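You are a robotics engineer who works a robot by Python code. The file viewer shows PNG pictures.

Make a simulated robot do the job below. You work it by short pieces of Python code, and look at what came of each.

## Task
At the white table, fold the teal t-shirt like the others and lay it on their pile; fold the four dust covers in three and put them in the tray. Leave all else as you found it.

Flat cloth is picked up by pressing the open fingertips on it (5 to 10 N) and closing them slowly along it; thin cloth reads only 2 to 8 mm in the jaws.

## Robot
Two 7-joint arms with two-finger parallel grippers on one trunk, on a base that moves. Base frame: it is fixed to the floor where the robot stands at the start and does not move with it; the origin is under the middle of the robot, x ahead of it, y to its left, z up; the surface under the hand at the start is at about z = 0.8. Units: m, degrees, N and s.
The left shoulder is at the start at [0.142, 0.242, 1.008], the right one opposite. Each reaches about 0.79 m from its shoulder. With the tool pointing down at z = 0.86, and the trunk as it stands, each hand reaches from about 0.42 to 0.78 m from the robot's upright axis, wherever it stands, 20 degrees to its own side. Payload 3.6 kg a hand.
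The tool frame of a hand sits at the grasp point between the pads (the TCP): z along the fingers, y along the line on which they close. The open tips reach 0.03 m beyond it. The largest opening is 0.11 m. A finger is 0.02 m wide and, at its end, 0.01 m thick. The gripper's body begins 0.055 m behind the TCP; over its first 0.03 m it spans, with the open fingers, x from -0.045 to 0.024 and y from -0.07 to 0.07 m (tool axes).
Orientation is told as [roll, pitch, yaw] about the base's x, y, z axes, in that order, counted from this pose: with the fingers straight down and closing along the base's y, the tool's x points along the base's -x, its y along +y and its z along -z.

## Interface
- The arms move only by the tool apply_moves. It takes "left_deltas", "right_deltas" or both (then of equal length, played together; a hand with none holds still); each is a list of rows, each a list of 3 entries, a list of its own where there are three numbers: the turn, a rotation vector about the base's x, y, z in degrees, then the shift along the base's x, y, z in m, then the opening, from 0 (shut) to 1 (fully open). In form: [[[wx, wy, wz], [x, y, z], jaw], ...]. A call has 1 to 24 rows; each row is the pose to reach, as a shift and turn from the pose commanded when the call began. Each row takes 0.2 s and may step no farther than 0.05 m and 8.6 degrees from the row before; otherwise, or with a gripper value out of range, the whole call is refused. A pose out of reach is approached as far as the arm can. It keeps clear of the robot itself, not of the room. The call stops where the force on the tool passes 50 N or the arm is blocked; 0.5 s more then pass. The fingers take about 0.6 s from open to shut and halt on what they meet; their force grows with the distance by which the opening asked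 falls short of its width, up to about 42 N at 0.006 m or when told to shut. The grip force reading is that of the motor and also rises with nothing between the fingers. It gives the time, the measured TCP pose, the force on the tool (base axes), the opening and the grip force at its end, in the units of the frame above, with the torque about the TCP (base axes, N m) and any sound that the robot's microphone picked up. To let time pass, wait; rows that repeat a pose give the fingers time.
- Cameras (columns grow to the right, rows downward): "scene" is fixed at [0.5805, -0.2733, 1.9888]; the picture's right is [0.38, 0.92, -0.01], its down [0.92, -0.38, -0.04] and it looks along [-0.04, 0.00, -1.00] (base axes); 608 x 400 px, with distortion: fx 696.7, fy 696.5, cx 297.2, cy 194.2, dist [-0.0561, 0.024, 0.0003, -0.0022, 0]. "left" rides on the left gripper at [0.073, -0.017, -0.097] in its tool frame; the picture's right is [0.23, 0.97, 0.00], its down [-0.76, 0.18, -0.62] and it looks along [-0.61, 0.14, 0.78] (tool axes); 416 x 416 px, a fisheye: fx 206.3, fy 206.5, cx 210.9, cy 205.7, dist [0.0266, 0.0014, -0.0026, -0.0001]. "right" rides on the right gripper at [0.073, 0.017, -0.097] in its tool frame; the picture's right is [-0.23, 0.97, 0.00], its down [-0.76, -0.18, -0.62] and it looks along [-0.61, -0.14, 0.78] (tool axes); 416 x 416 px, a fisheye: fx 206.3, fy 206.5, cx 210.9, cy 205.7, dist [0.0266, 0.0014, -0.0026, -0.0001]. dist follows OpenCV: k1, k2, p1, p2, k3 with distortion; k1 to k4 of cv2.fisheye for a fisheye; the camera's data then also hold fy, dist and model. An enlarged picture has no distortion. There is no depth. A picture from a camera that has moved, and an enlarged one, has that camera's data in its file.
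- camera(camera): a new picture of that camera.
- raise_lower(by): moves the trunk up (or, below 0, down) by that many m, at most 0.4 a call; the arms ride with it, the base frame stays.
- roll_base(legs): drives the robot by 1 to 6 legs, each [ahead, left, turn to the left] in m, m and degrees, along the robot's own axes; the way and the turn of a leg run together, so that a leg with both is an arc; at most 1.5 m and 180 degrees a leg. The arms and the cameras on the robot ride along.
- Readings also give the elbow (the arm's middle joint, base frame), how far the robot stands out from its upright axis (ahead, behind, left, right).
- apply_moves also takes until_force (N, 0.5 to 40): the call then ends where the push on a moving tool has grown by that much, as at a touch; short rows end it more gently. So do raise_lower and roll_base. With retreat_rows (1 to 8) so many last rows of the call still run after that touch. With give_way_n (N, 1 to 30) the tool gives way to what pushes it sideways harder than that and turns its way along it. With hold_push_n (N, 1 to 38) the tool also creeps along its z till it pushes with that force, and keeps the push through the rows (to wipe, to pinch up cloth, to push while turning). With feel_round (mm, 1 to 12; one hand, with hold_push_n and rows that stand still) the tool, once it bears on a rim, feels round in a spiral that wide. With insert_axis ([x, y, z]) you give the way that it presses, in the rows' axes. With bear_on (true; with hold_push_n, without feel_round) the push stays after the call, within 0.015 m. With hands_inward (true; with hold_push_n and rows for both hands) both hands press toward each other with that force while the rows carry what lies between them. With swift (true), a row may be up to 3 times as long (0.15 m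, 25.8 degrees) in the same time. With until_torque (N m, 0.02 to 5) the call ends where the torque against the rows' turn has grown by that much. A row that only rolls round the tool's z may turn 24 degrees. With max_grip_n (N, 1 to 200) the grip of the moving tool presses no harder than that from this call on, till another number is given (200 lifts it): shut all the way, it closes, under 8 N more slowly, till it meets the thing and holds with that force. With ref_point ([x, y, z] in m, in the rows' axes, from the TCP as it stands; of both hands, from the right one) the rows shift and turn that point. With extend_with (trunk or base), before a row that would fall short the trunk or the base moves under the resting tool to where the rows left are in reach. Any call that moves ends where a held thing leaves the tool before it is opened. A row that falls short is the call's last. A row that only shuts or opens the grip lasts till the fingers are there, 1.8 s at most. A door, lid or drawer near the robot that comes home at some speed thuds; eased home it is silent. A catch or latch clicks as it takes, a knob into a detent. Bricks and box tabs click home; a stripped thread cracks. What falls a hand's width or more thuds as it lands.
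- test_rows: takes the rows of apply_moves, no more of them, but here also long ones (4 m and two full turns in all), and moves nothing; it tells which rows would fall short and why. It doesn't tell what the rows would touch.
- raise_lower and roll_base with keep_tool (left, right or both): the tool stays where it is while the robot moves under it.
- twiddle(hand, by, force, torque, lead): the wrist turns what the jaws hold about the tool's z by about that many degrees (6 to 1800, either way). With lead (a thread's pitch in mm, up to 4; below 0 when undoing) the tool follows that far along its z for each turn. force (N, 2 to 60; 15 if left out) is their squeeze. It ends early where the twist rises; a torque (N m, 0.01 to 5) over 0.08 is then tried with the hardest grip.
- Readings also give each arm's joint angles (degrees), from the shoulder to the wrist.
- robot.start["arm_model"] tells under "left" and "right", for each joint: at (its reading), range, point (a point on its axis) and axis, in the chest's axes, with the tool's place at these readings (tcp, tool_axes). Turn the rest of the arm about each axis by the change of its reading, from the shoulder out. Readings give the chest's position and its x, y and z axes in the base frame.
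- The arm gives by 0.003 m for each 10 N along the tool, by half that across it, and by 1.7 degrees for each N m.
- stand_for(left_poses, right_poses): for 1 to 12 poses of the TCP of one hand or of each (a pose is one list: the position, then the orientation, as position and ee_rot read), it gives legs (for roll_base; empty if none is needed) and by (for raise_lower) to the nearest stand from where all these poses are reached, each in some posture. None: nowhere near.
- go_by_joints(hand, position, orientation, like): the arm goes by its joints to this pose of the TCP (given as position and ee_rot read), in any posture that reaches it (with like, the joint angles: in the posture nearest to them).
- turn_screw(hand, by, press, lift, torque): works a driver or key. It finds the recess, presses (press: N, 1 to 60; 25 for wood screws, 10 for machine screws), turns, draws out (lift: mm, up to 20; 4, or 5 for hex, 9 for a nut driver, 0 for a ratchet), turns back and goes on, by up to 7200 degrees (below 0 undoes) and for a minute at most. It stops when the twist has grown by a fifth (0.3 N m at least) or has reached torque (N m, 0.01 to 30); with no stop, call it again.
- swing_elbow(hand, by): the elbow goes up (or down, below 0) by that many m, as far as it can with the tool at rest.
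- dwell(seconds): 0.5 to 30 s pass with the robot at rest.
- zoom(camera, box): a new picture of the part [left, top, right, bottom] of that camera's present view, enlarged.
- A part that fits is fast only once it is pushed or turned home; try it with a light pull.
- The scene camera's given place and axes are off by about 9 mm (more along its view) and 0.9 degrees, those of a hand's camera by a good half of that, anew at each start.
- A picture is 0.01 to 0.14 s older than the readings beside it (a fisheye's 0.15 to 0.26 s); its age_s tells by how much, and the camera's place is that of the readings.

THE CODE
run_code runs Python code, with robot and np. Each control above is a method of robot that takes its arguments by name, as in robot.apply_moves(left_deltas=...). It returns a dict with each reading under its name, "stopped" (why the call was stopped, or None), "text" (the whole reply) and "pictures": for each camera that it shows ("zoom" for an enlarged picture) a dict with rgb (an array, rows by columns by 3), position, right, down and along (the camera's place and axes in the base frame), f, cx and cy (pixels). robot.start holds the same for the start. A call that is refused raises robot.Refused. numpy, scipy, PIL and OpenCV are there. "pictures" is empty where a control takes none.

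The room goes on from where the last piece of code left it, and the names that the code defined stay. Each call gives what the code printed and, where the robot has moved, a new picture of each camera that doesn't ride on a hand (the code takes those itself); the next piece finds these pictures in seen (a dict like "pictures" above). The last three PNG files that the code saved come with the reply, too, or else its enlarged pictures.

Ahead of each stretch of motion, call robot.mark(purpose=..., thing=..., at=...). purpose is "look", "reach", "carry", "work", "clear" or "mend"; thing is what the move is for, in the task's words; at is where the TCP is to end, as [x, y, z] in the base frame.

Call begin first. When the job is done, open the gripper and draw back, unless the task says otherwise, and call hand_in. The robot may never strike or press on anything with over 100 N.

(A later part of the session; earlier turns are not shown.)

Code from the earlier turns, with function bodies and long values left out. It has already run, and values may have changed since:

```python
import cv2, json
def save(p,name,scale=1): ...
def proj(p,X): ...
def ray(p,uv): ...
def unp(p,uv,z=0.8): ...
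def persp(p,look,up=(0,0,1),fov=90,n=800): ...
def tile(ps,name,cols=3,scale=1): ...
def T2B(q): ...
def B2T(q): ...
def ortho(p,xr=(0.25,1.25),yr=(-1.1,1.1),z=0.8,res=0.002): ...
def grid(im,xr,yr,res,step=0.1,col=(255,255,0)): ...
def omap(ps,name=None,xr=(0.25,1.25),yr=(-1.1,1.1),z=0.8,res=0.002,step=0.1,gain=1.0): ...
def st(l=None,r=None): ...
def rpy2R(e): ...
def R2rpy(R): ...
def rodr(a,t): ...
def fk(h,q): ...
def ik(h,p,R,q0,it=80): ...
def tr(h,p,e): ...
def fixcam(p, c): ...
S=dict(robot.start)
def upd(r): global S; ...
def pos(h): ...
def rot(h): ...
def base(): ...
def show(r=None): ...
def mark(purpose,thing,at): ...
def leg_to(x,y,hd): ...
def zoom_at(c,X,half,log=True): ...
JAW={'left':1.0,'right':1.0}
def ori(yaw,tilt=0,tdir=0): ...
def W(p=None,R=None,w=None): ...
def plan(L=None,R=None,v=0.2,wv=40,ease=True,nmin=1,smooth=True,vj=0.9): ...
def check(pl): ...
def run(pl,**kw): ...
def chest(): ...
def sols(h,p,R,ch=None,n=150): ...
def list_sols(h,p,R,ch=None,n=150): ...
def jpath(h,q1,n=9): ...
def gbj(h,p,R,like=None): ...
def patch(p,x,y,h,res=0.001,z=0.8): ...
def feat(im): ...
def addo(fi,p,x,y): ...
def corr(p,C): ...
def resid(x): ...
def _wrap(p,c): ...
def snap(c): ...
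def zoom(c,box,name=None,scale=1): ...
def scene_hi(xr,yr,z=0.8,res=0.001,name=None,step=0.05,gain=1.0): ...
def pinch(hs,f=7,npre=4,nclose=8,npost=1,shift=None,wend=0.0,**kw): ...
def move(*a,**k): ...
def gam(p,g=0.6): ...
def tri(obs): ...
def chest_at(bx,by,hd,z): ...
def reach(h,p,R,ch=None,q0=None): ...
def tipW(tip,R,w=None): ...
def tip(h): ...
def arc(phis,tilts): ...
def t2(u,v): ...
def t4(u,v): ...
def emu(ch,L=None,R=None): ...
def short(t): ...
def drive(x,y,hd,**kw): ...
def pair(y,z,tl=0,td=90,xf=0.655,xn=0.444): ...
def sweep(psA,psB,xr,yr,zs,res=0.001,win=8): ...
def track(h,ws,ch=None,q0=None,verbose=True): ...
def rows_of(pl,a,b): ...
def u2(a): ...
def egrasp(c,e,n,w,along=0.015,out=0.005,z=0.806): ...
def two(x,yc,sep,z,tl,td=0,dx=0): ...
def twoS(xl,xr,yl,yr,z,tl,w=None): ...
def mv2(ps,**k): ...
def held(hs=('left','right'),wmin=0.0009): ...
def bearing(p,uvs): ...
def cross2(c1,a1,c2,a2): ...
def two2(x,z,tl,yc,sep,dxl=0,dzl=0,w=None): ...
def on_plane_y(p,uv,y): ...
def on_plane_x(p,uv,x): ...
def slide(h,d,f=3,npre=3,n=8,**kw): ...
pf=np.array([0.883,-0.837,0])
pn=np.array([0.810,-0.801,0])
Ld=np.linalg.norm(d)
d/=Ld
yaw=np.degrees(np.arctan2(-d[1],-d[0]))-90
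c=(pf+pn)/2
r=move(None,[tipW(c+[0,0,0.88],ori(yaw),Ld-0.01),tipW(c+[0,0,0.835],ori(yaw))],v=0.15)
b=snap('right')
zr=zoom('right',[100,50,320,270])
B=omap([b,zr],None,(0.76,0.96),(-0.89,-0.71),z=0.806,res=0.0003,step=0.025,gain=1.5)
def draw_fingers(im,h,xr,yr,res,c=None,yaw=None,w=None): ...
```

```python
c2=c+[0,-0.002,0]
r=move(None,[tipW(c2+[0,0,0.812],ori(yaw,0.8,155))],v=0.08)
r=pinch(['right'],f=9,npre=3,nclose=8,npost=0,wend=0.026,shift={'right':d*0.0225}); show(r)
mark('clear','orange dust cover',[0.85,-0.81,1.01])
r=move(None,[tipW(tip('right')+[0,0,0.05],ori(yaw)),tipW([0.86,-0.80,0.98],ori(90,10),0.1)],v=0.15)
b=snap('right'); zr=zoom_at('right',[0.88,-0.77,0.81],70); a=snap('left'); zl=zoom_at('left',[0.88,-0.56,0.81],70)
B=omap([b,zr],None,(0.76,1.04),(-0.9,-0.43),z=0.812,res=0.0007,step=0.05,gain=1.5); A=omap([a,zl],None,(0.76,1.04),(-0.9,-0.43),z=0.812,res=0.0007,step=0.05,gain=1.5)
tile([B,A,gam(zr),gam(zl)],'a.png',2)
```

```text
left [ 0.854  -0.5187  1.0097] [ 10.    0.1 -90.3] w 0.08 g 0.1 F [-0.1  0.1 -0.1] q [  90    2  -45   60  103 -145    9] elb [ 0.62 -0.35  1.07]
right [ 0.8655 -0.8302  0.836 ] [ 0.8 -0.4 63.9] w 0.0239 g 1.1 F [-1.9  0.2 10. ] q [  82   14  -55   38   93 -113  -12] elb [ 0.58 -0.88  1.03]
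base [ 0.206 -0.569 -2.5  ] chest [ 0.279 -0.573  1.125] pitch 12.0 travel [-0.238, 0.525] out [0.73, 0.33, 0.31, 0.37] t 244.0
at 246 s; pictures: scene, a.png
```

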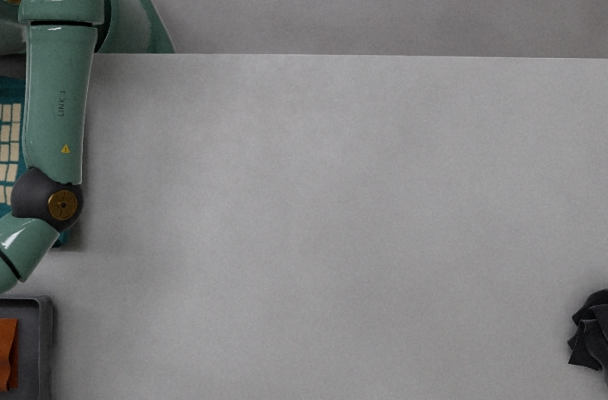

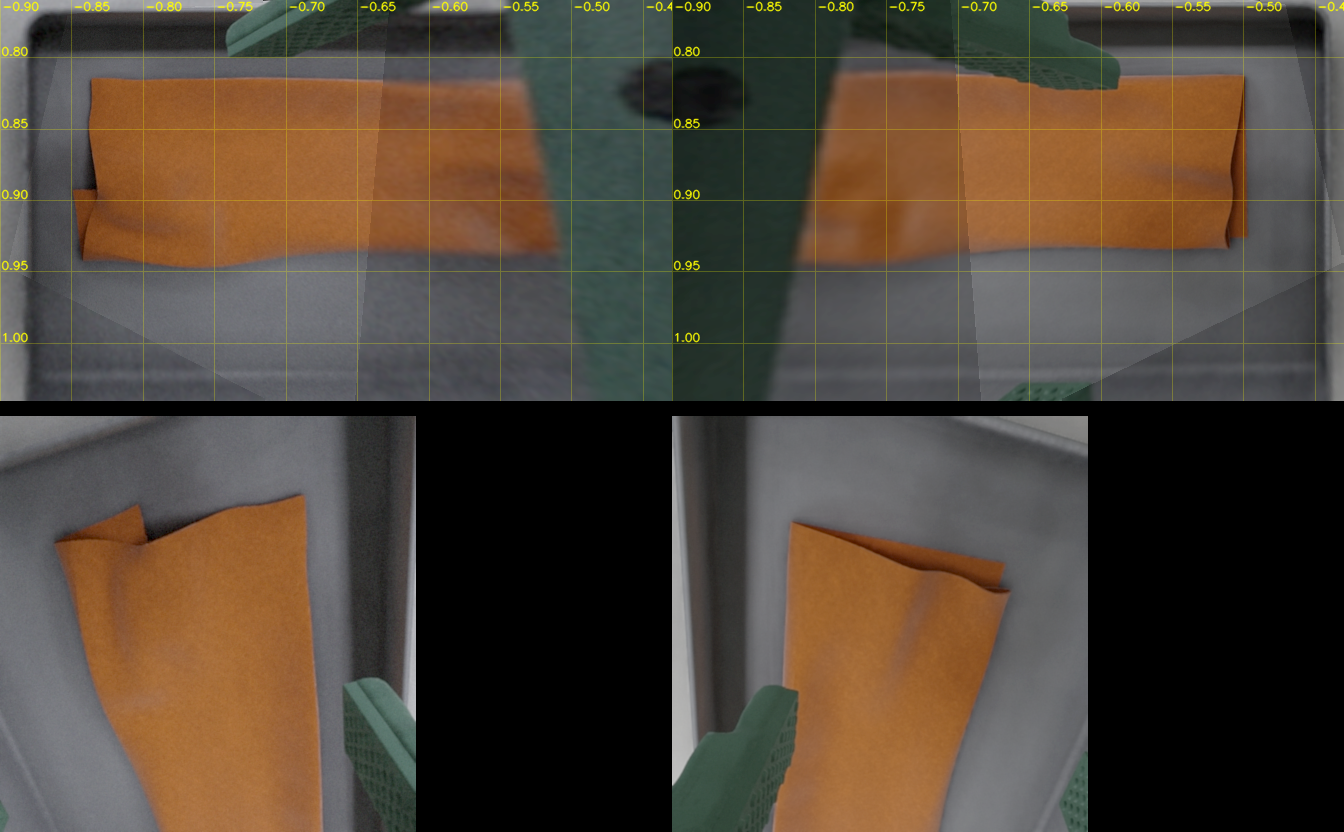

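```python
def pinch(hs,f=7,npre=2,nclose=8,npost=2,shift=None,**kw):
    k={}
    for h in hs:
        j0=JAW[h]; js=[j0]*npre+list(np.linspace(j0,0.011/0.11,nclose+1)[1:])+[0.0]*npost
        sh=np.zeros(3) if not shift or h not in shift else T2B(shift[h])
        k[h+'_deltas']=[[[0,0,0],[float(x) for x in sh*(1-j/j0)],float(j)] for j in js]; JAW[h]=0.0
    return upd(robot.apply_moves(**k,hold_push_n=f,**kw))
mark('mend','orange dust cover',[0.827,-0.517,0.838])
Lw=[tipW([0.829,-0.518,0.87],ori(-90,2),0.033),tipW([0.827,-0.518,0.812],ori(-90,1.5))]
Rw=[tipW([0.832,-0.819,0.87],ori(90,2),0.038),tipW([0.831,-0.819,0.812],ori(90,1))]
r=move(Lw,Rw,v=0.14)
za0=zoom('left',[130,100,290,260]);zb0=zoom('right',[130,100,290,260])
r=pinch(['left','right'],f=7,npre=3,nclose=7,shift={'left':[0.012,0,0],'right':[0.012,0,0]}); show(r)
za=zoom('left',[130,100,290,260]);zb=zoom('right',[130,100,290,260]); tile([gam(za0),gam(zb0),gam(za),gam(zb)],'a.png',2,1.3)
```

```text
left [ 0.8375 -0.5185  0.836 ] [  1.5  -0.2 -90.1] w 0.0034 g 12.7 F [-1.5 -0.6  7.1] q [  74    2  -47   53   85 -124   -9] elb [ 0.59 -0.36  0.99]
right [ 0.8426 -0.8176  0.8364] [-1.1 -0.4 90.2] w 0.0034 g 14.7 F [-0.6  1.2  6.6] q [  76   20  -52   55   94 -118  -27] elb [ 0.57 -0.91  1.01]
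base [ 0.206 -0.569 -2.5  ] chest [ 0.279 -0.574  1.125] pitch 12.0 travel [-0.238, 0.525] out [0.7, 0.33, 0.31, 0.4] t 250.9
at 251 s; pictures: scene, a.png
```

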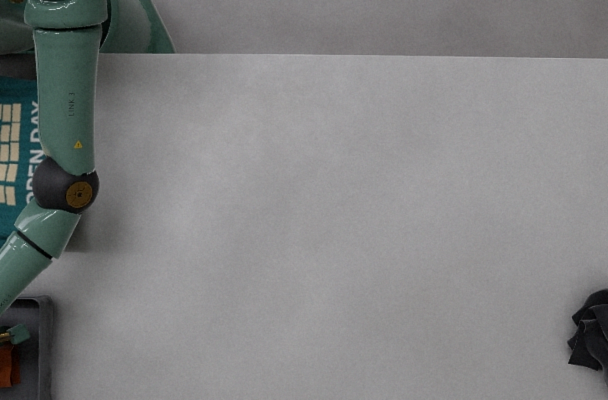

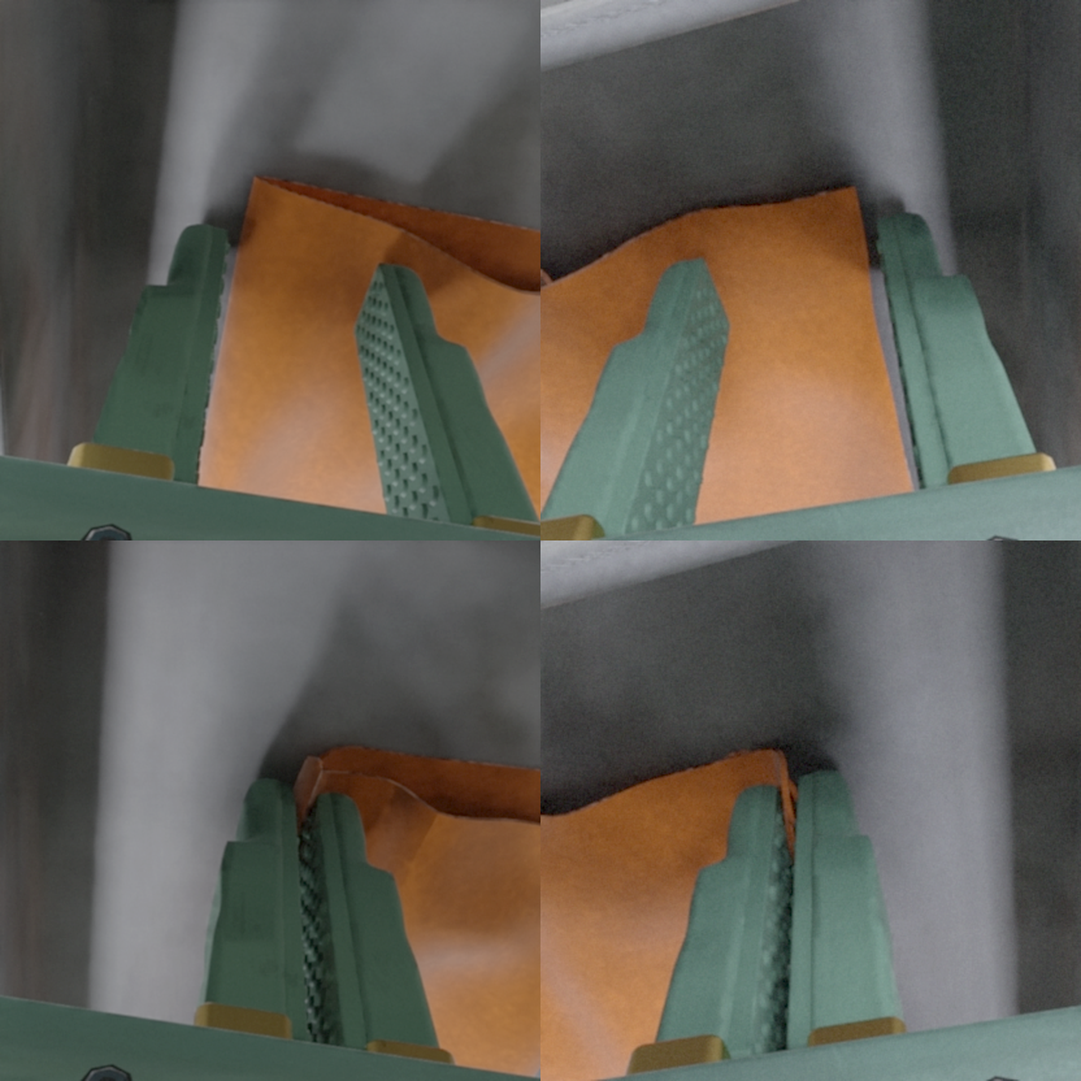

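```python
held()
yc=-0.668; sep=0.299
mark('mend','orange dust cover',[0.825,-0.518,1.10])
r=mv2([two2(0.85,0.90,3,yc,sep),two2(0.83,1.07,10,yc,sep)],v=0.22); show(r)
a=snap('left');b=snap('right')
zl=zoom('left',[90,50,300,260]); zr=zoom('right',[116,50,326,260])
tile([gam(a),gam(b),gam(zl),gam(zr)],'a.png',2,1.4)
```

```text
left [ 0.8257 -0.5181  1.096 ] [ 10.1   0.4 -89.6] w 0.0034 g 12.5 F [ 0.1 -0.6 -0.3] q [ 107   10  -65   63  129 -142   18] elb [ 0.62 -0.32  1.16]
right [ 0.8255 -0.8191  1.0955] [-9.8  0.3 89.8] w 0.0031 g 14.9 F [ 0.1  0.1 -0.4] q [ 105   28  -62   69  131 -143    1] elb [ 0.57 -0.95  1.15]
base [ 0.206 -0.569 -2.5  ] chest [ 0.281 -0.574  1.125] pitch 12.1 travel [-0.238, 0.525] out [0.68, 0.33, 0.34, 0.44] t 253.0
at 254 s; pictures: scene, a.png
```

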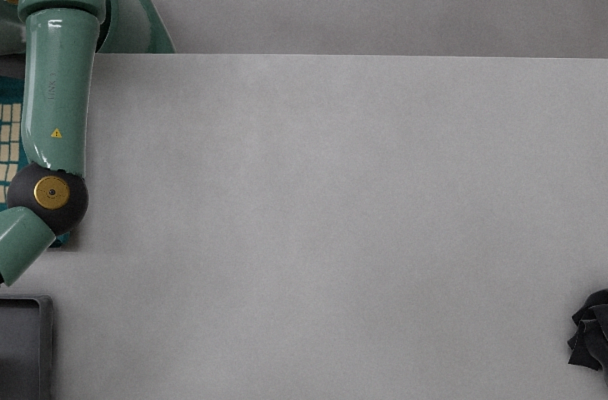

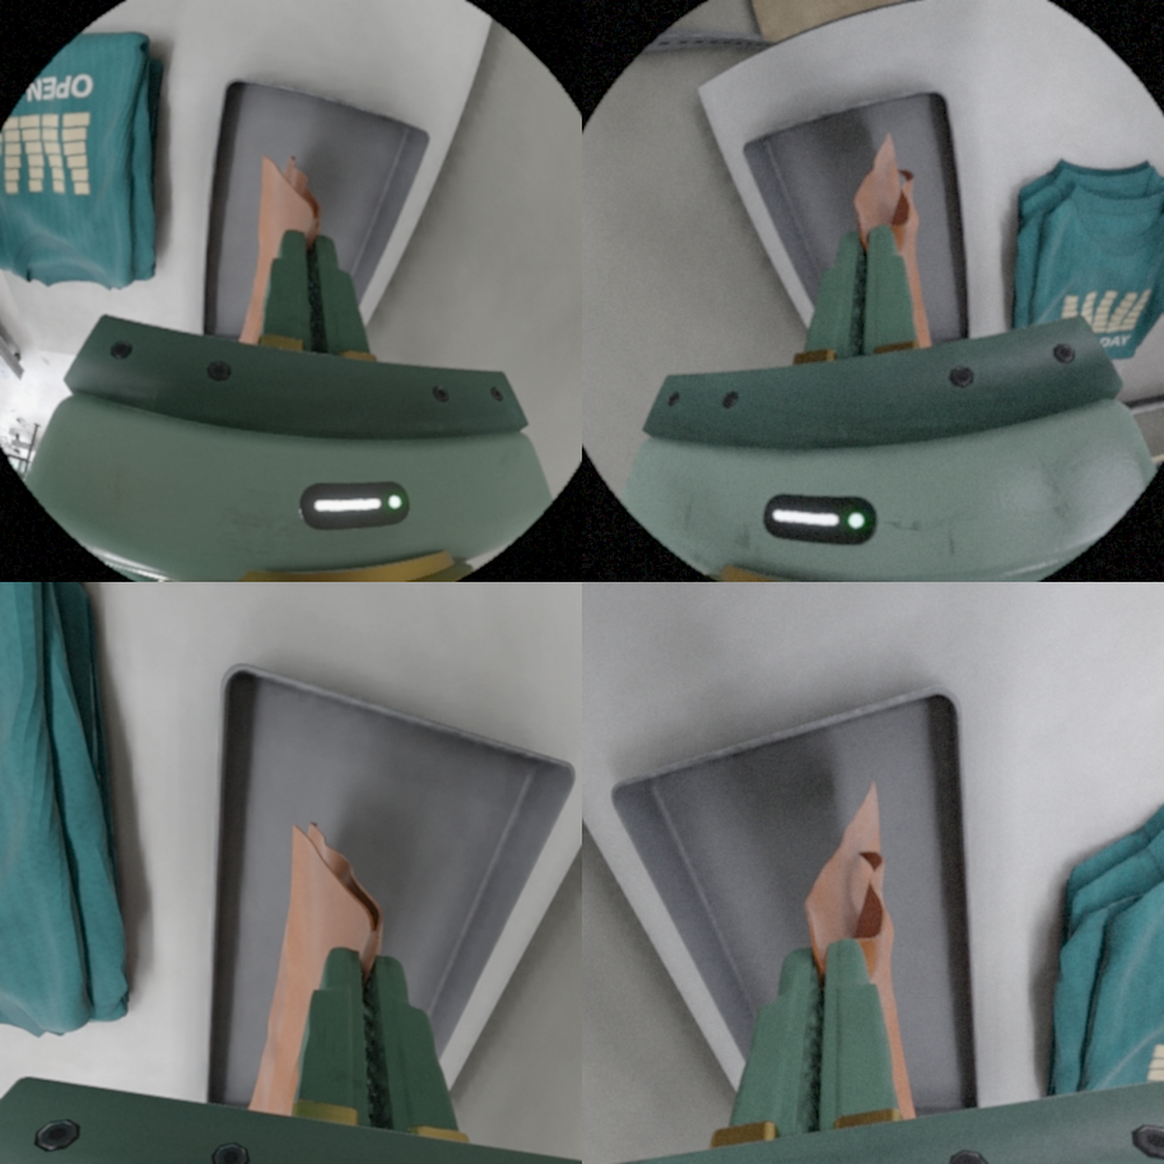

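```python
zl=zoom('left',[165,95,245,175]); zr=zoom('right',[180,85,265,180])
tile([gam(zl),gam(zr)],'a.png',2,1.7)
print(tip('left'),tip('right'))
print(on_plane_y(a,(263/1.4,155/1.4),-0.50),on_plane_y(a,(293/1.4,156/1.4),-0.505),on_plane_y(b,((889-582)/1.4,133/1.4),-0.836))
```

```text
[ 0.83093001 -0.51785629  1.06646562] [ 0.83065231 -0.81925265  1.06593817]
[ 0.814 -0.5    0.957] [ 0.846 -0.505  0.918] [ 0.852 -0.836  0.817]
at 256 s; pictures: a.png
```

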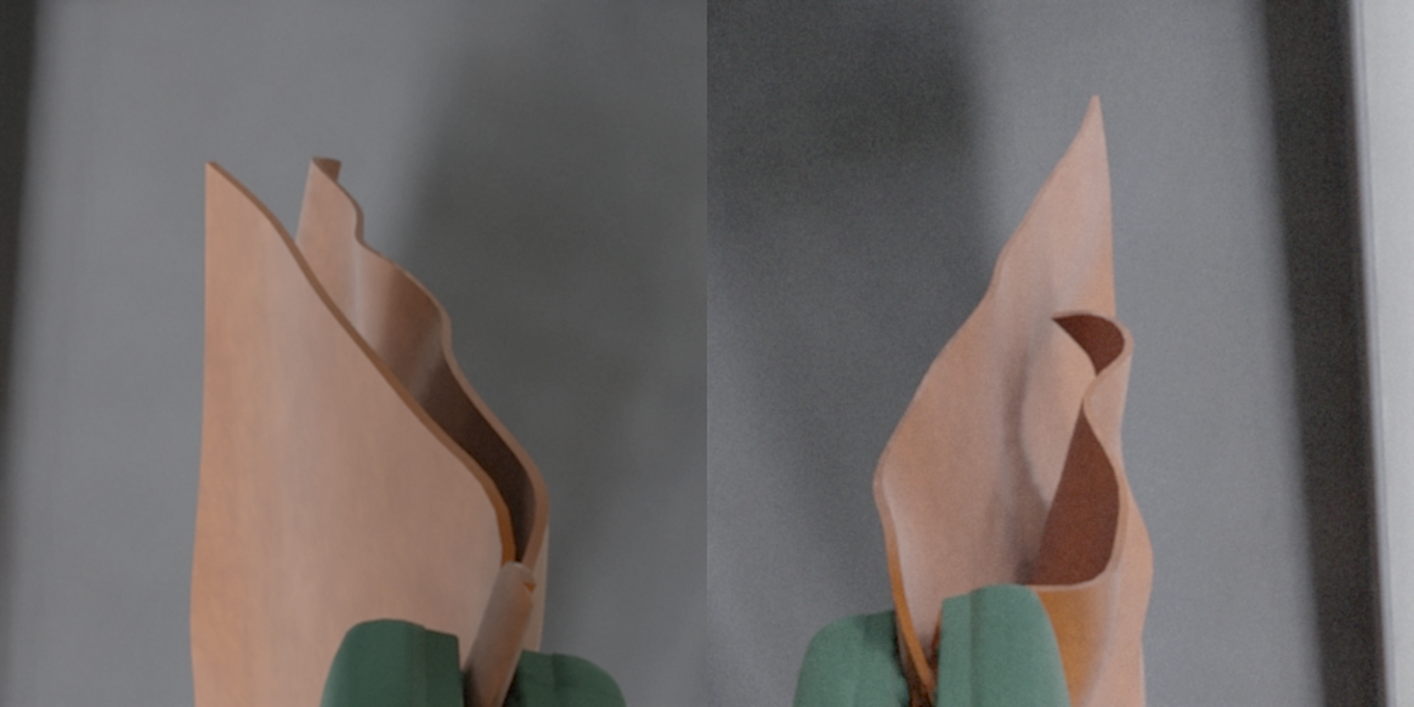

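```python
seq=[two2(0.792,1.025,3,yc,sep),two2(0.87,0.967,12,yc,sep),two2(0.957,0.899,25,yc,sep),two2(0.905,0.886,23,yc,sep),two2(0.868,0.852,20,yc,sep),two2(0.852,0.821,18,yc,sep)]
mark('mend','orange dust cover',[0.843,-0.518,0.85])
r=mv2(seq,v=0.15); show(r)
def trayview(name='a.png',z=0.808):
    a=snap('left');b=snap('right'); zl=zoom('left',[90,60,330,300]); zr=zoom('right',[86,60,326,300])
    A=omap([a,zl],None,(0.76,1.02),(-0.64,-0.44),z=z,res=0.0005,step=0.05,gain=1.6); B=omap([b,zr],None,(0.76,1.02),(-0.89,-0.69),z=z,res=0.0005,step=0.05,gain=1.6)
    tile([B,A,gam(zr),gam(zl)],name,2,1.2)
trayview()
```

```text
left [ 0.8423 -0.5186  0.8499] [ 17.8  -0.3 -90.1] w 0.0034 g 12.0 F [0.1 0.1 0.4] q [  76   13  -64   73   80 -108   -2] elb [ 0.59 -0.3   1.  ]
right [ 0.8425 -0.8171  0.849 ] [-18.    0.   89.9] w 0.0031 g 15.0 F [ 0.8 -0.  -0.2] q [  71   30  -55   78   82 -104  -23] elb [ 0.53 -0.96  0.99]
base [ 0.206 -0.569 -2.5  ] chest [ 0.281 -0.574  1.125] pitch 12.1 travel [-0.238, 0.525] out [0.68, 0.33, 0.36, 0.45] t 259.1
at 259 s; pictures: scene, a.png
```

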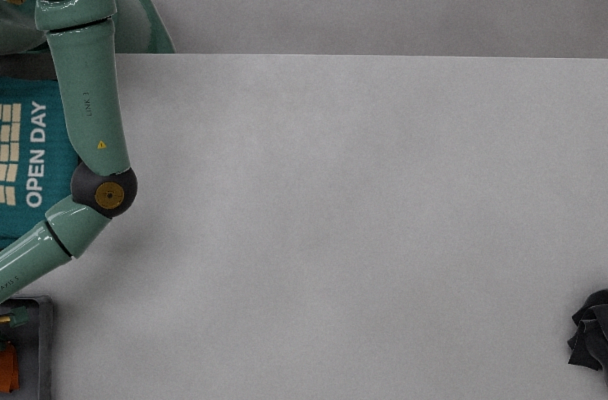

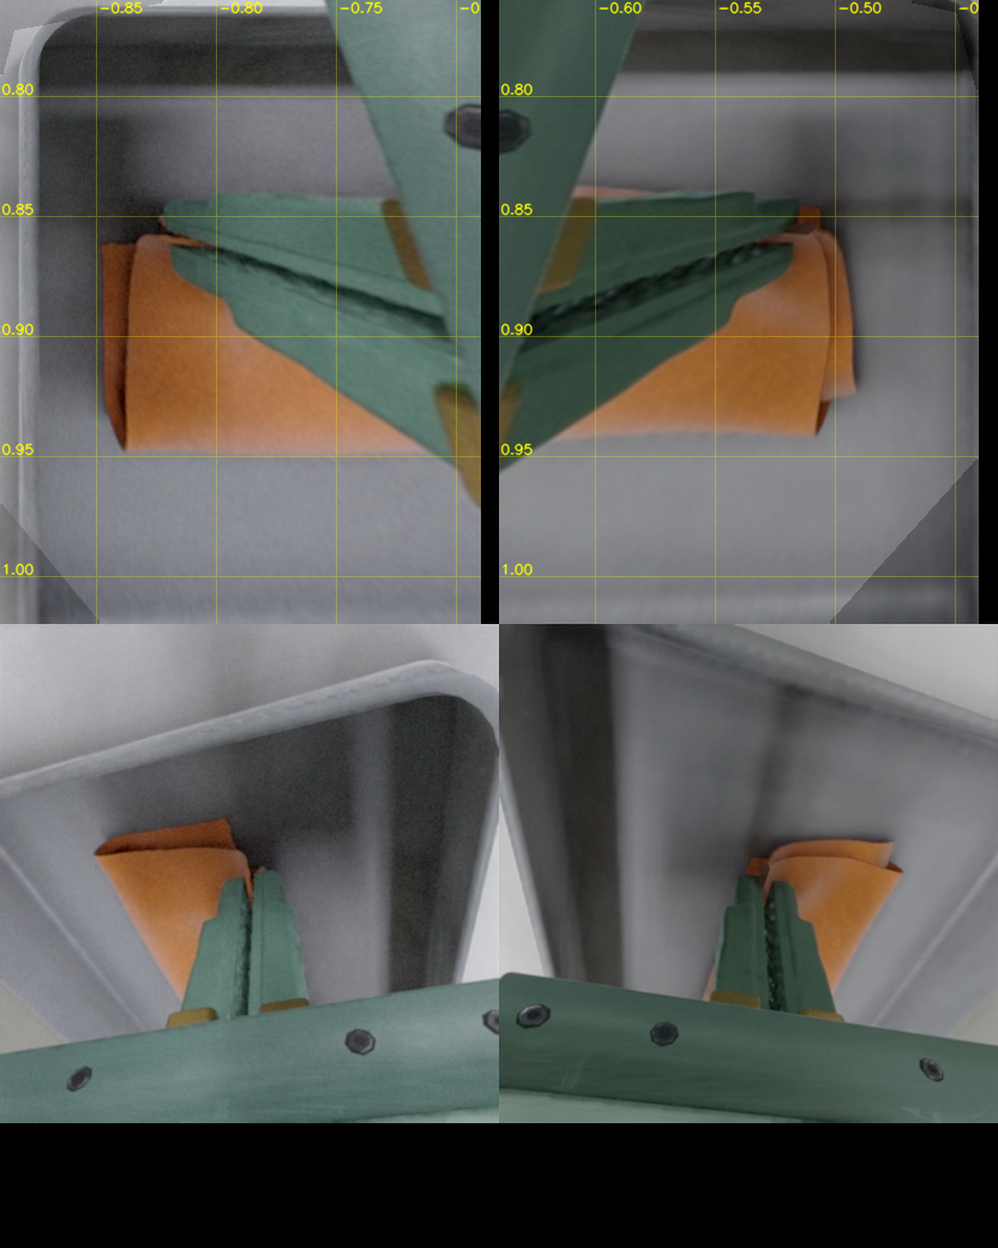

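```python
mark('clear','orange dust cover',[0.80,-0.52,1.0])
seq=[two2(0.852,0.822,18,yc,sep,0,0,0.016),two2(0.819,0.822,12,yc,sep),two2(0.822,0.88,8,yc,sep,0,0,0.03),two2(0.84,0.98,5,yc,sep,0,0,0.1)]
r=mv2(seq,v=0.13,vj=0.5); show(r)
def traytop(z=0.812,name='a.png'):
    b=snap('right'); zr=zoom_at('right',[0.88,-0.77,z],70); a=snap('left'); zl=zoom_at('left',[0.88,-0.56,z],70)
    B=omap([b,zr],None,(0.76,1.04),(-0.9,-0.43),z=z,res=0.0007,step=0.05,gain=1.5); A=omap([a,zl],None,(0.76,1.04),(-0.9,-0.43),z=z,res=0.0007,step=0.05,gain=1.5)
    tile([B,A,gam(zr),gam(zl)],name,2)
traytop()
```

```text
left [ 0.8374 -0.5181  1.0106] [  5.2   0.1 -89.8] w 0.1001 g 0.0 F [0.1 0.2 0. ] q [  98    8  -63   60  119 -136   10] elb [ 0.62 -0.33  1.11]
right [ 0.8374 -0.8177  1.011 ] [-5.3 -0.2 90. ] w 0.0995 g 0.0 F [0.  0.  0.1] q [  96   26  -61   66  121 -136   -7] elb [ 0.58 -0.94  1.1 ]
base [ 0.206 -0.569 -2.5  ] chest [ 0.281 -0.574  1.125] pitch 12.1 travel [-0.238, 0.525] out [0.71, 0.33, 0.34, 0.43] t 262.2
at 262 s; pictures: scene, a.png
```

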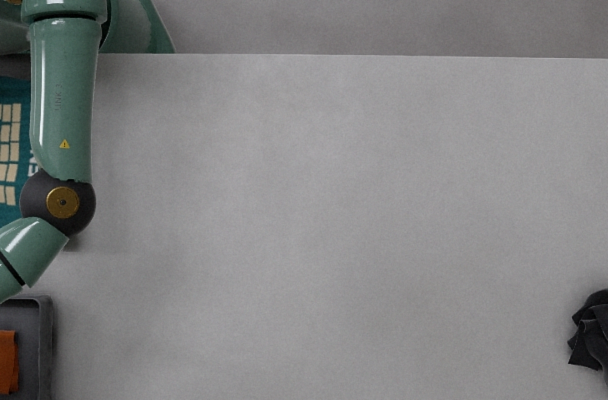

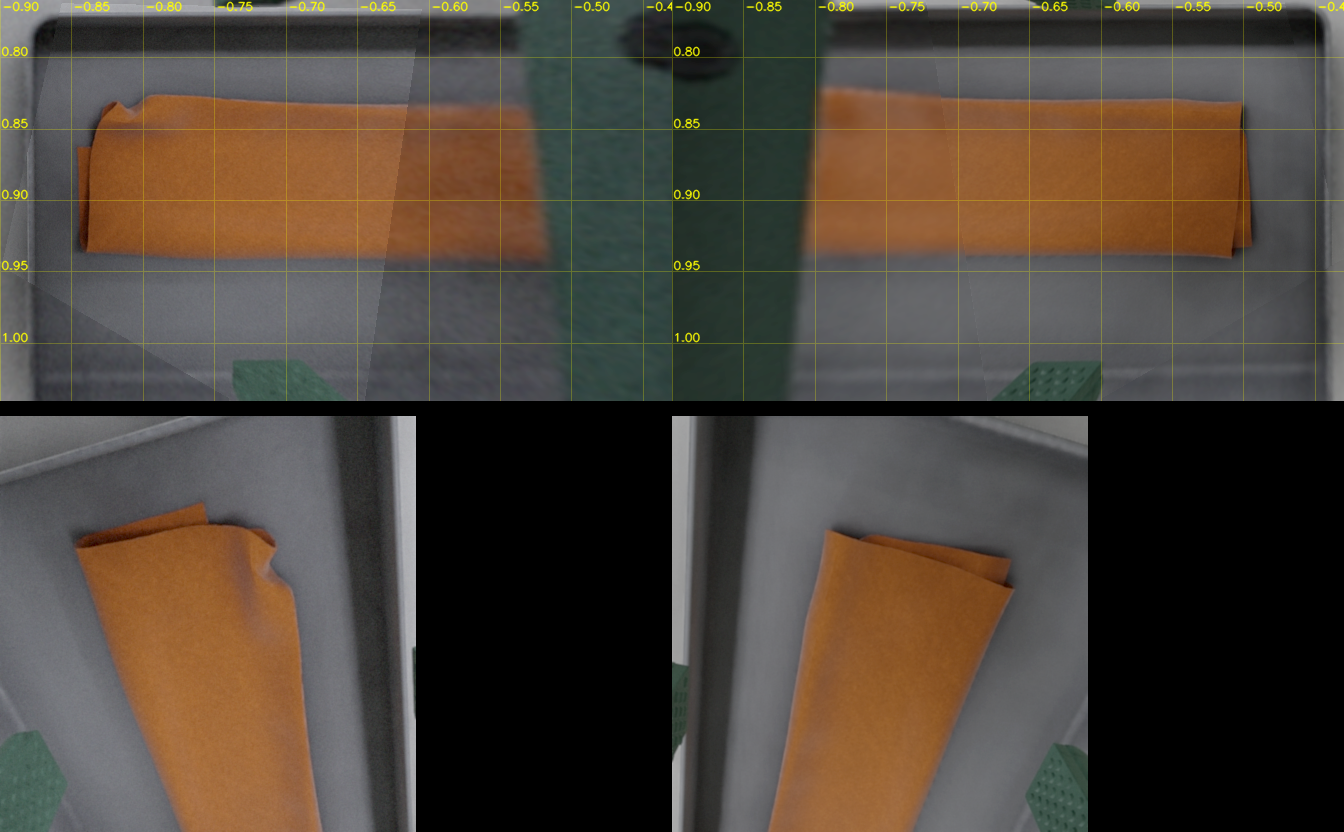

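```python
mark('reach','grey dust cover',[0.83,0.56,1.01])
r=drive(0.19,0.48,0); show(r)
a=snap('left');b=snap('right')
zl=zoom_at('left',[0.83,0.53,0.82],85); zr=zoom_at('right',[0.83,0.53,0.82],55); zsc=zoom('scene',[530,270,608,400])
tile([gam(a),gam(b),gam(zsc,0.5)],'a.png',3)
tile([gam(zl,0.5),gam(zr,0.5)],'b.png',2,1.7)
ims=[omap(p,None,(0.68,1.0),(0.38,0.70),z=0.802,res=0.0006,step=0.05,gain=2.0) for p in ([a,zl],[b,zr],[zsc])]
tile(ims,'c.png',3)
```

```text
left [0.8132 0.5487 1.0096] [  5.2   0.1 -86.9] w 0.1001 g 0.2 F [ 0.2  0.3 -0.2] q [  98    8  -63   60  119 -136   10] elb [0.59 0.73 1.11]
right [0.8279 0.2494 1.0107] [-5.3 -0.1 92.9] w 0.0995 g 0.1 F [ 0.3  0.3 -0.4] q [  96   26  -61   66  121 -136   -7] elb [0.57 0.11 1.1 ]
base [0.186 0.462 0.5  ] chest [0.26  0.465 1.125] pitch 12.1 travel [-0.238, 0.525] out [0.71, 0.33, 0.34, 0.43] t 267.9
at 268 s; pictures: scene, a.png, b.png, c.png
```

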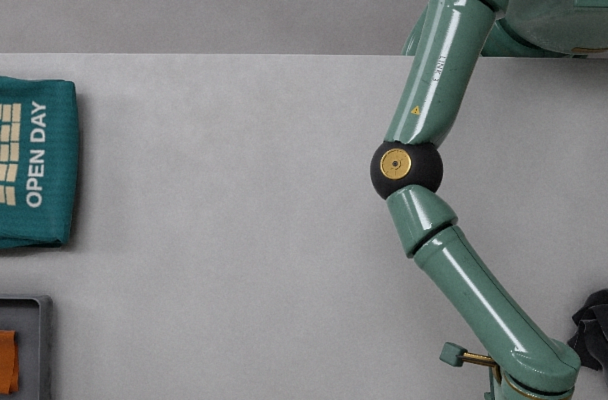

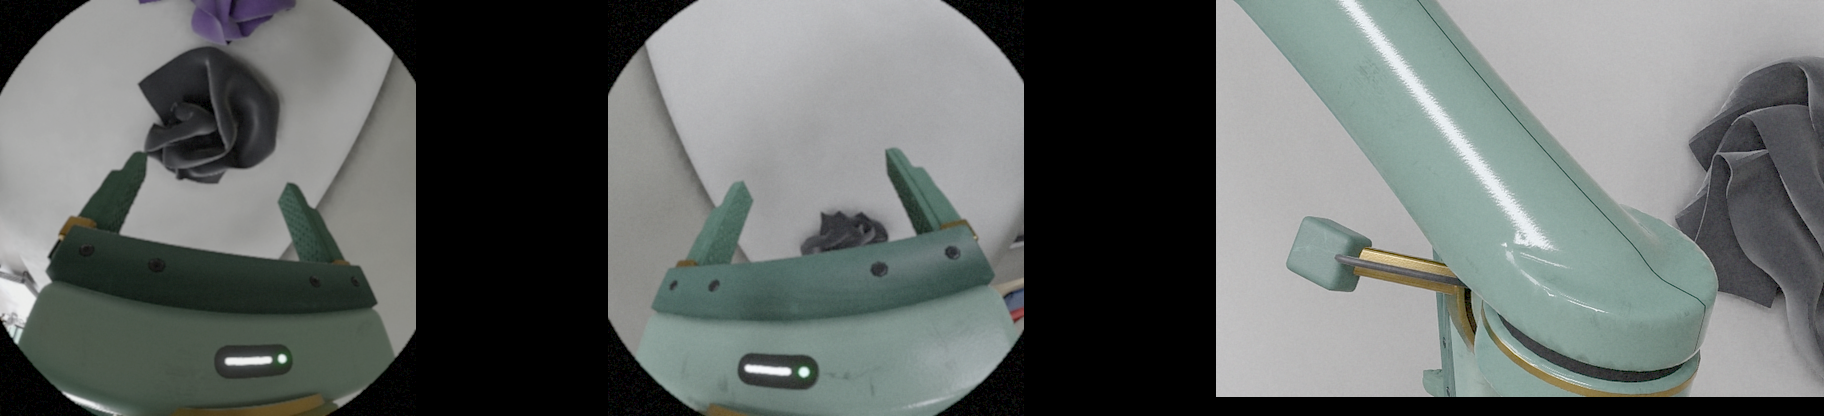

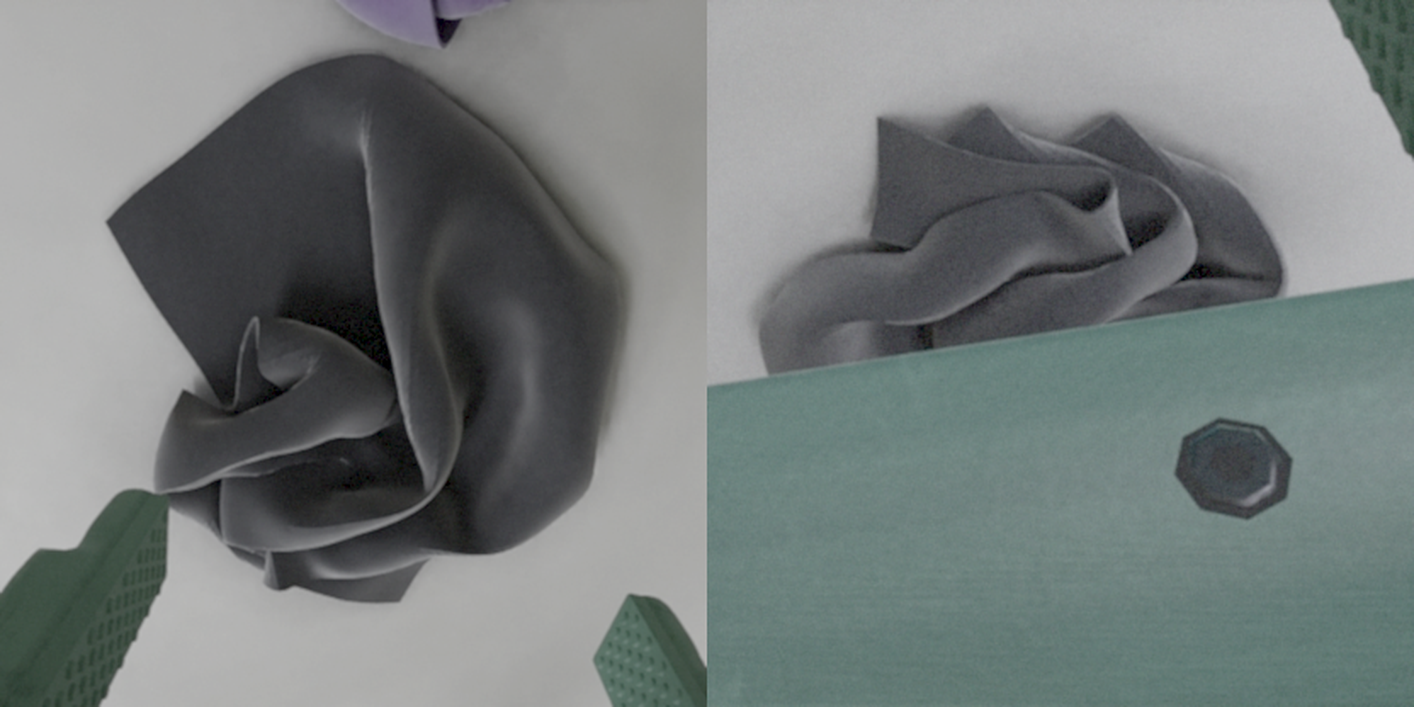

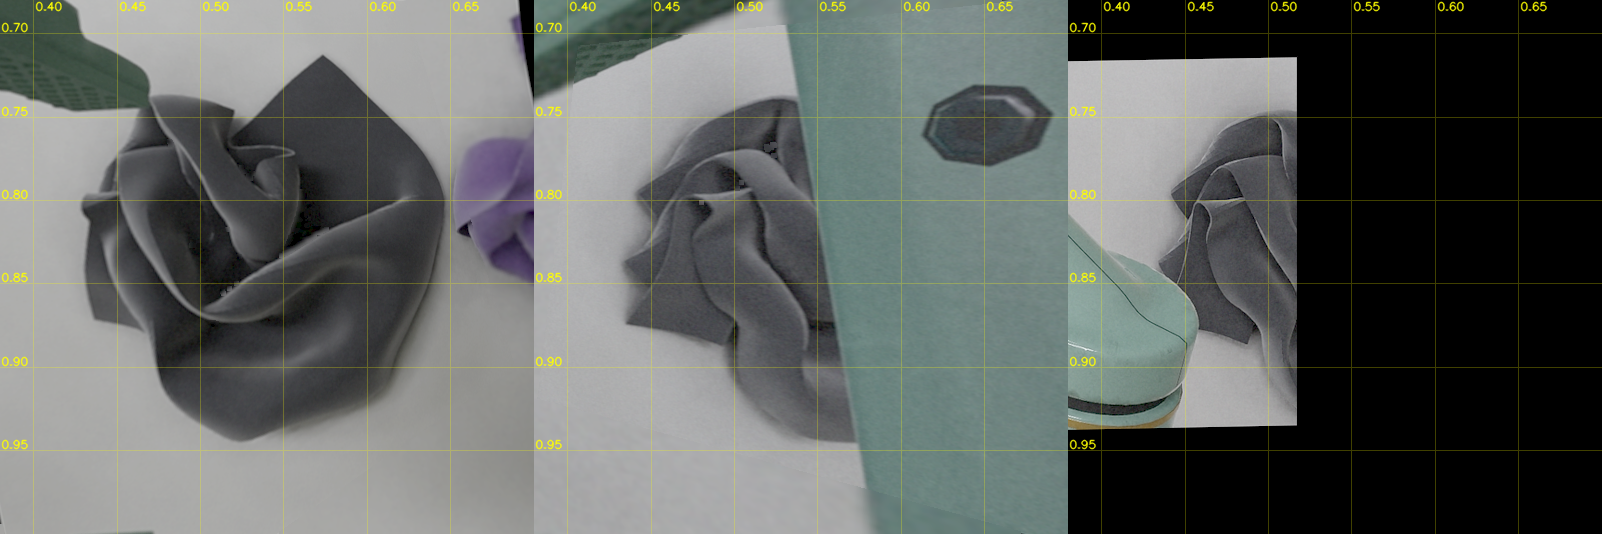

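```python
mark('reach','grey dust cover',[0.735,0.57,0.92])
r=drive(0.19,0.462,18)
Lw=[tipW([0.76,0.62,0.97],ori(-10)),tipW([0.738,0.568,0.895],ori(42),0.042)]
Rw=[tipW([0.87,0.44,0.96],ori(88)),tipW([0.865,0.445,0.885],ori(77),0.032)]
r=move(Lw,Rw,v=0.2); show(r)
def cornerview(h,c,half=0.08,z=0.802,gain=2.0,fing=None,zh=65):
    p=snap(h); zz=zoom_at(h,[c[0],c[1],z],zh); xr=(c[0]-half,c[0]+half); yr=(c[1]-half,c[1]+half); res=half/280
    im=omap([p,zz],None,xr,yr,z=z,res=res,step=0.02,gain=gain)
    if fing: im=draw_fingers(im,h,xr,yr,res,*fing)
    return im,gam(zz,1/gain)
A,za=cornerview('left',(0.74,0.57)); B,zb=cornerview('right',(0.86,0.46))
tile([A,B,za,zb],'a.png',2)
```

```text
left [0.738  0.5672 0.9256] [-0.2  0.  41.9] w 0.0415 g 0.2 F [ 0.  -0.1  0.2] q [ 101   -8  -90   56  124 -109  122] elb [0.51 0.75 1.12]
right [0.8645 0.4438 0.9154] [-0.1  0.  76.9] w 0.0316 g 0.1 F [-0.   0.1 -0.1] q [  89   27  -68   63  115 -123   17] elb [0.66 0.24 1.07]
base [ 0.19   0.462 18.5  ] chest [0.26  0.487 1.125] pitch 12.1 travel [-0.238, 0.525] out [0.7, 0.32, 0.3, 0.43] t 273.1
at 273 s; pictures: scene, a.png
```

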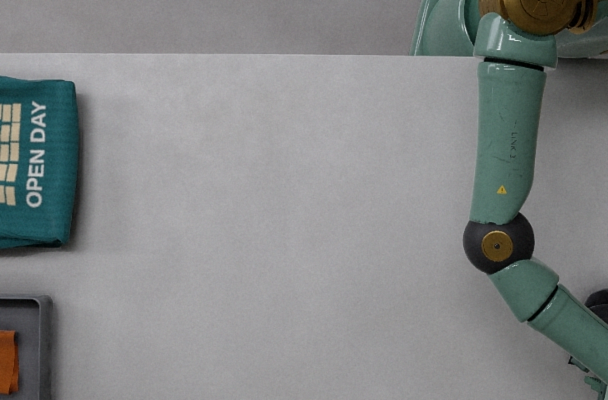

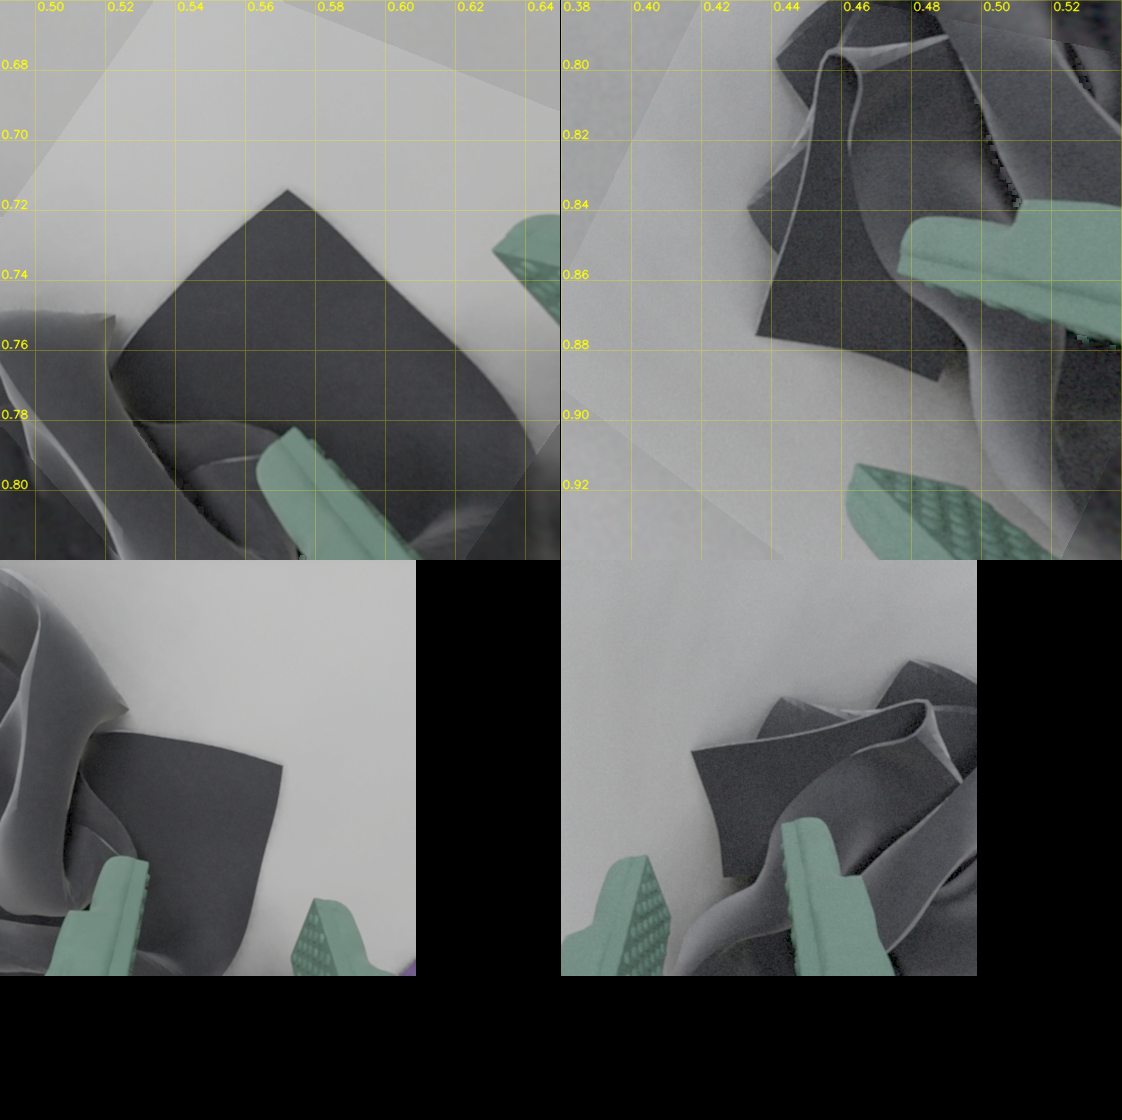

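```python
import inspect
print(pos('left'), pos('right'), base())
```

```text
[0.73802642 0.56723523 0.9256    ] [0.86451172 0.44376005 0.9154    ] [ 0.18988955  0.46193823 18.5       ]
at 273 s; pictures: none, as the robot has not moved
```

```python
gl=egrasp((0.714,0.572),44,-46,0.042,along=0.016,out=-0.004)
gr=egrasp((0.876,0.436),77,167,0.028,along=0.016,out=0.004)
print(gl,gr)
a,b=cornerview('left',(0.73,0.565),fing=(gl,44,0.042),gain=2.4)
c,d=cornerview('right',(0.86,0.45),fing=(gr,77,0.028),gain=2.4)
tile([a,b,c,d],'cv.png',2,1.0)
save(np.hstack([gam(snap('left'),0.5),gam(snap('right'),0.5)]),'hands.png')
```

```text
[0.7428759  0.56513104 0.806     ] [0.86985552 0.45383943 0.806     ]
at 273 s; pictures: cv.png, hands.png
```

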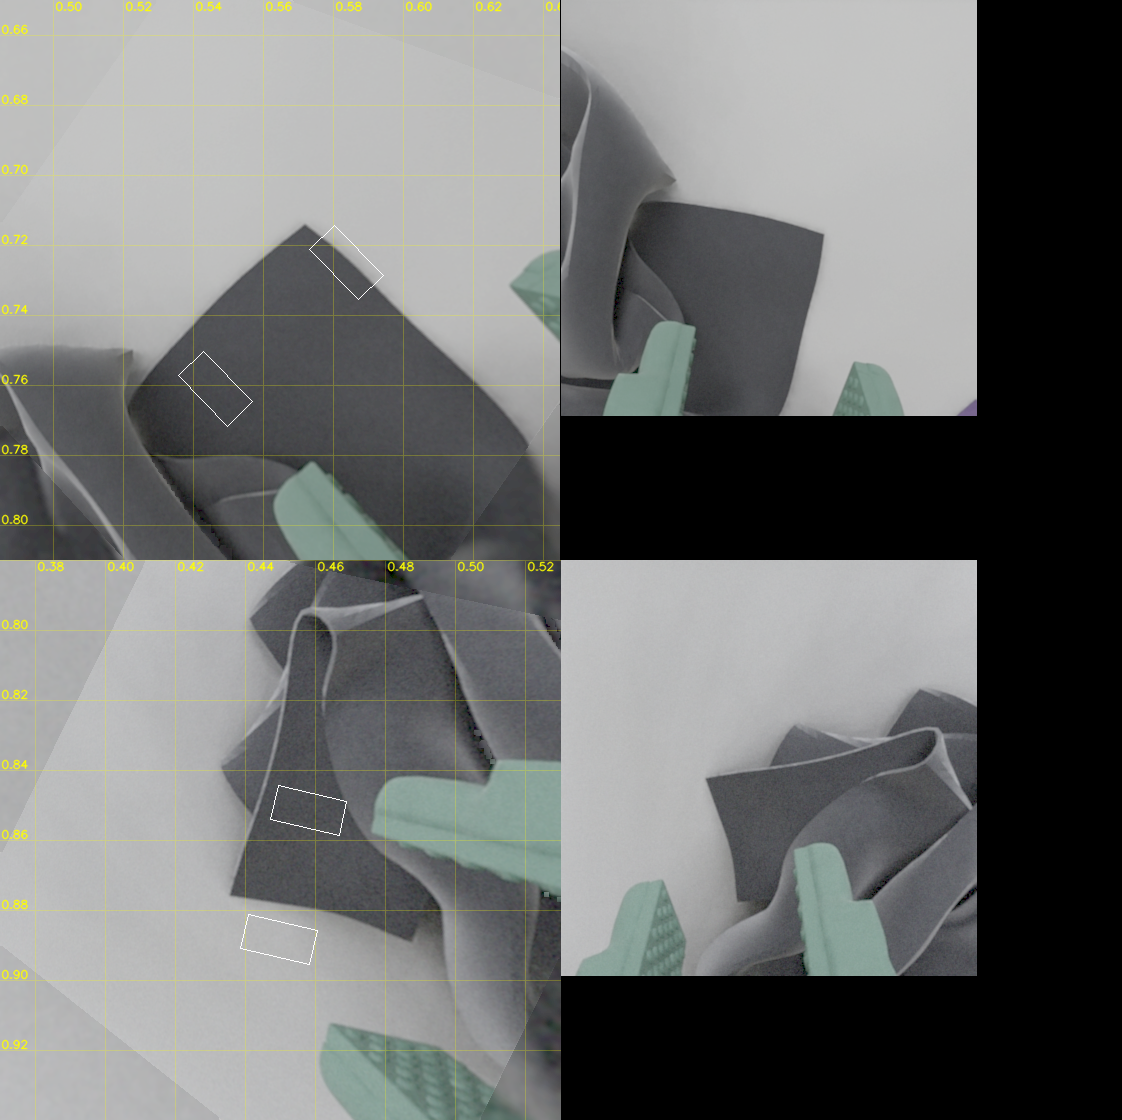

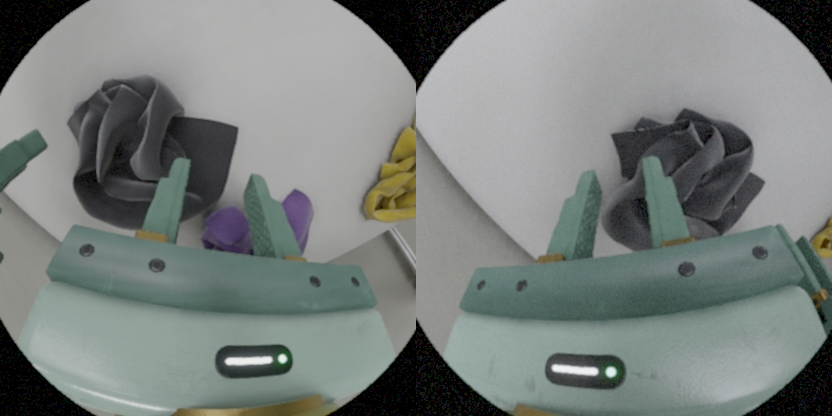

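```python
gl=egrasp((0.714,0.572),45,-45,0.042,along=0.018,out=-0.004)
gr=egrasp((0.876,0.436),77,167,0.030,along=0.013,out=0.004)
mark('reach','grey dust cover',gl+[0,0,0.03])
move([tipW(gl+[0,0,0.03],ori(44),0.042),tipW(gl,ori(44),0.042)],[tipW(gr+[0,0,0.03],ori(77),0.030),tipW(gr,ori(77),0.030)],v=0.12)
show()
mark('work','grey dust cover',gl+[0,0,0.026])
r=pinch(['left','right'],shift={'right':u2(167)*0.008})
show(r)
print(S['left_width'],S['right_width'])
save(np.hstack([gam(zoom_at('left',tip('left'),70),0.45),gam(zoom_at('right',tip('right'),70),0.45)]),'hands.png')
```

```text
left [0.7447 0.5678 0.8359] [ 0.3  0.  43.9] w 0.0415 g 0.1 F [-0.   0.3  0.3] q [  92  -11  -92   48  114 -100  116] elb [0.51 0.73 1.07]
right [0.8681 0.4515 0.836 ] [ 0.   0.1 76.9] w 0.0316 g 0.2 F [-0.1 -0.1  1.5] q [  82   24  -67   57  103 -112    7] elb [0.65 0.26 1.03]
base [ 0.19   0.462 18.5  ] chest [0.26  0.487 1.125] pitch 12.1 travel [-0.238, 0.525] out [0.7, 0.32, 0.3, 0.42] t 275.0
left [0.7443 0.5671 0.8314] [ 0.1 -0.1 44.3] w 0.0028 g 12.5 F [-1.2  0.3  7.6] q [ 91 -11 -92  47 113 -99 116] elb [0.51 0.73 1.06]
right [0.86   0.4535 0.8348] [-0.1 -0.2 77.1] w 0.0006 g 0.0 F [ 1.6 -0.6  6.7] q [  81   24  -67   60  103 -112    9] elb [0.65 0.25 1.03]
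base [ 0.19   0.462 18.5  ] chest [0.259 0.487 1.125] pitch 12.0 travel [-0.238, 0.525] out [0.7, 0.32, 0.3, 0.42] t 284.2
0.0028 0.0006
at 284 s; pictures: scene, hands.png
```

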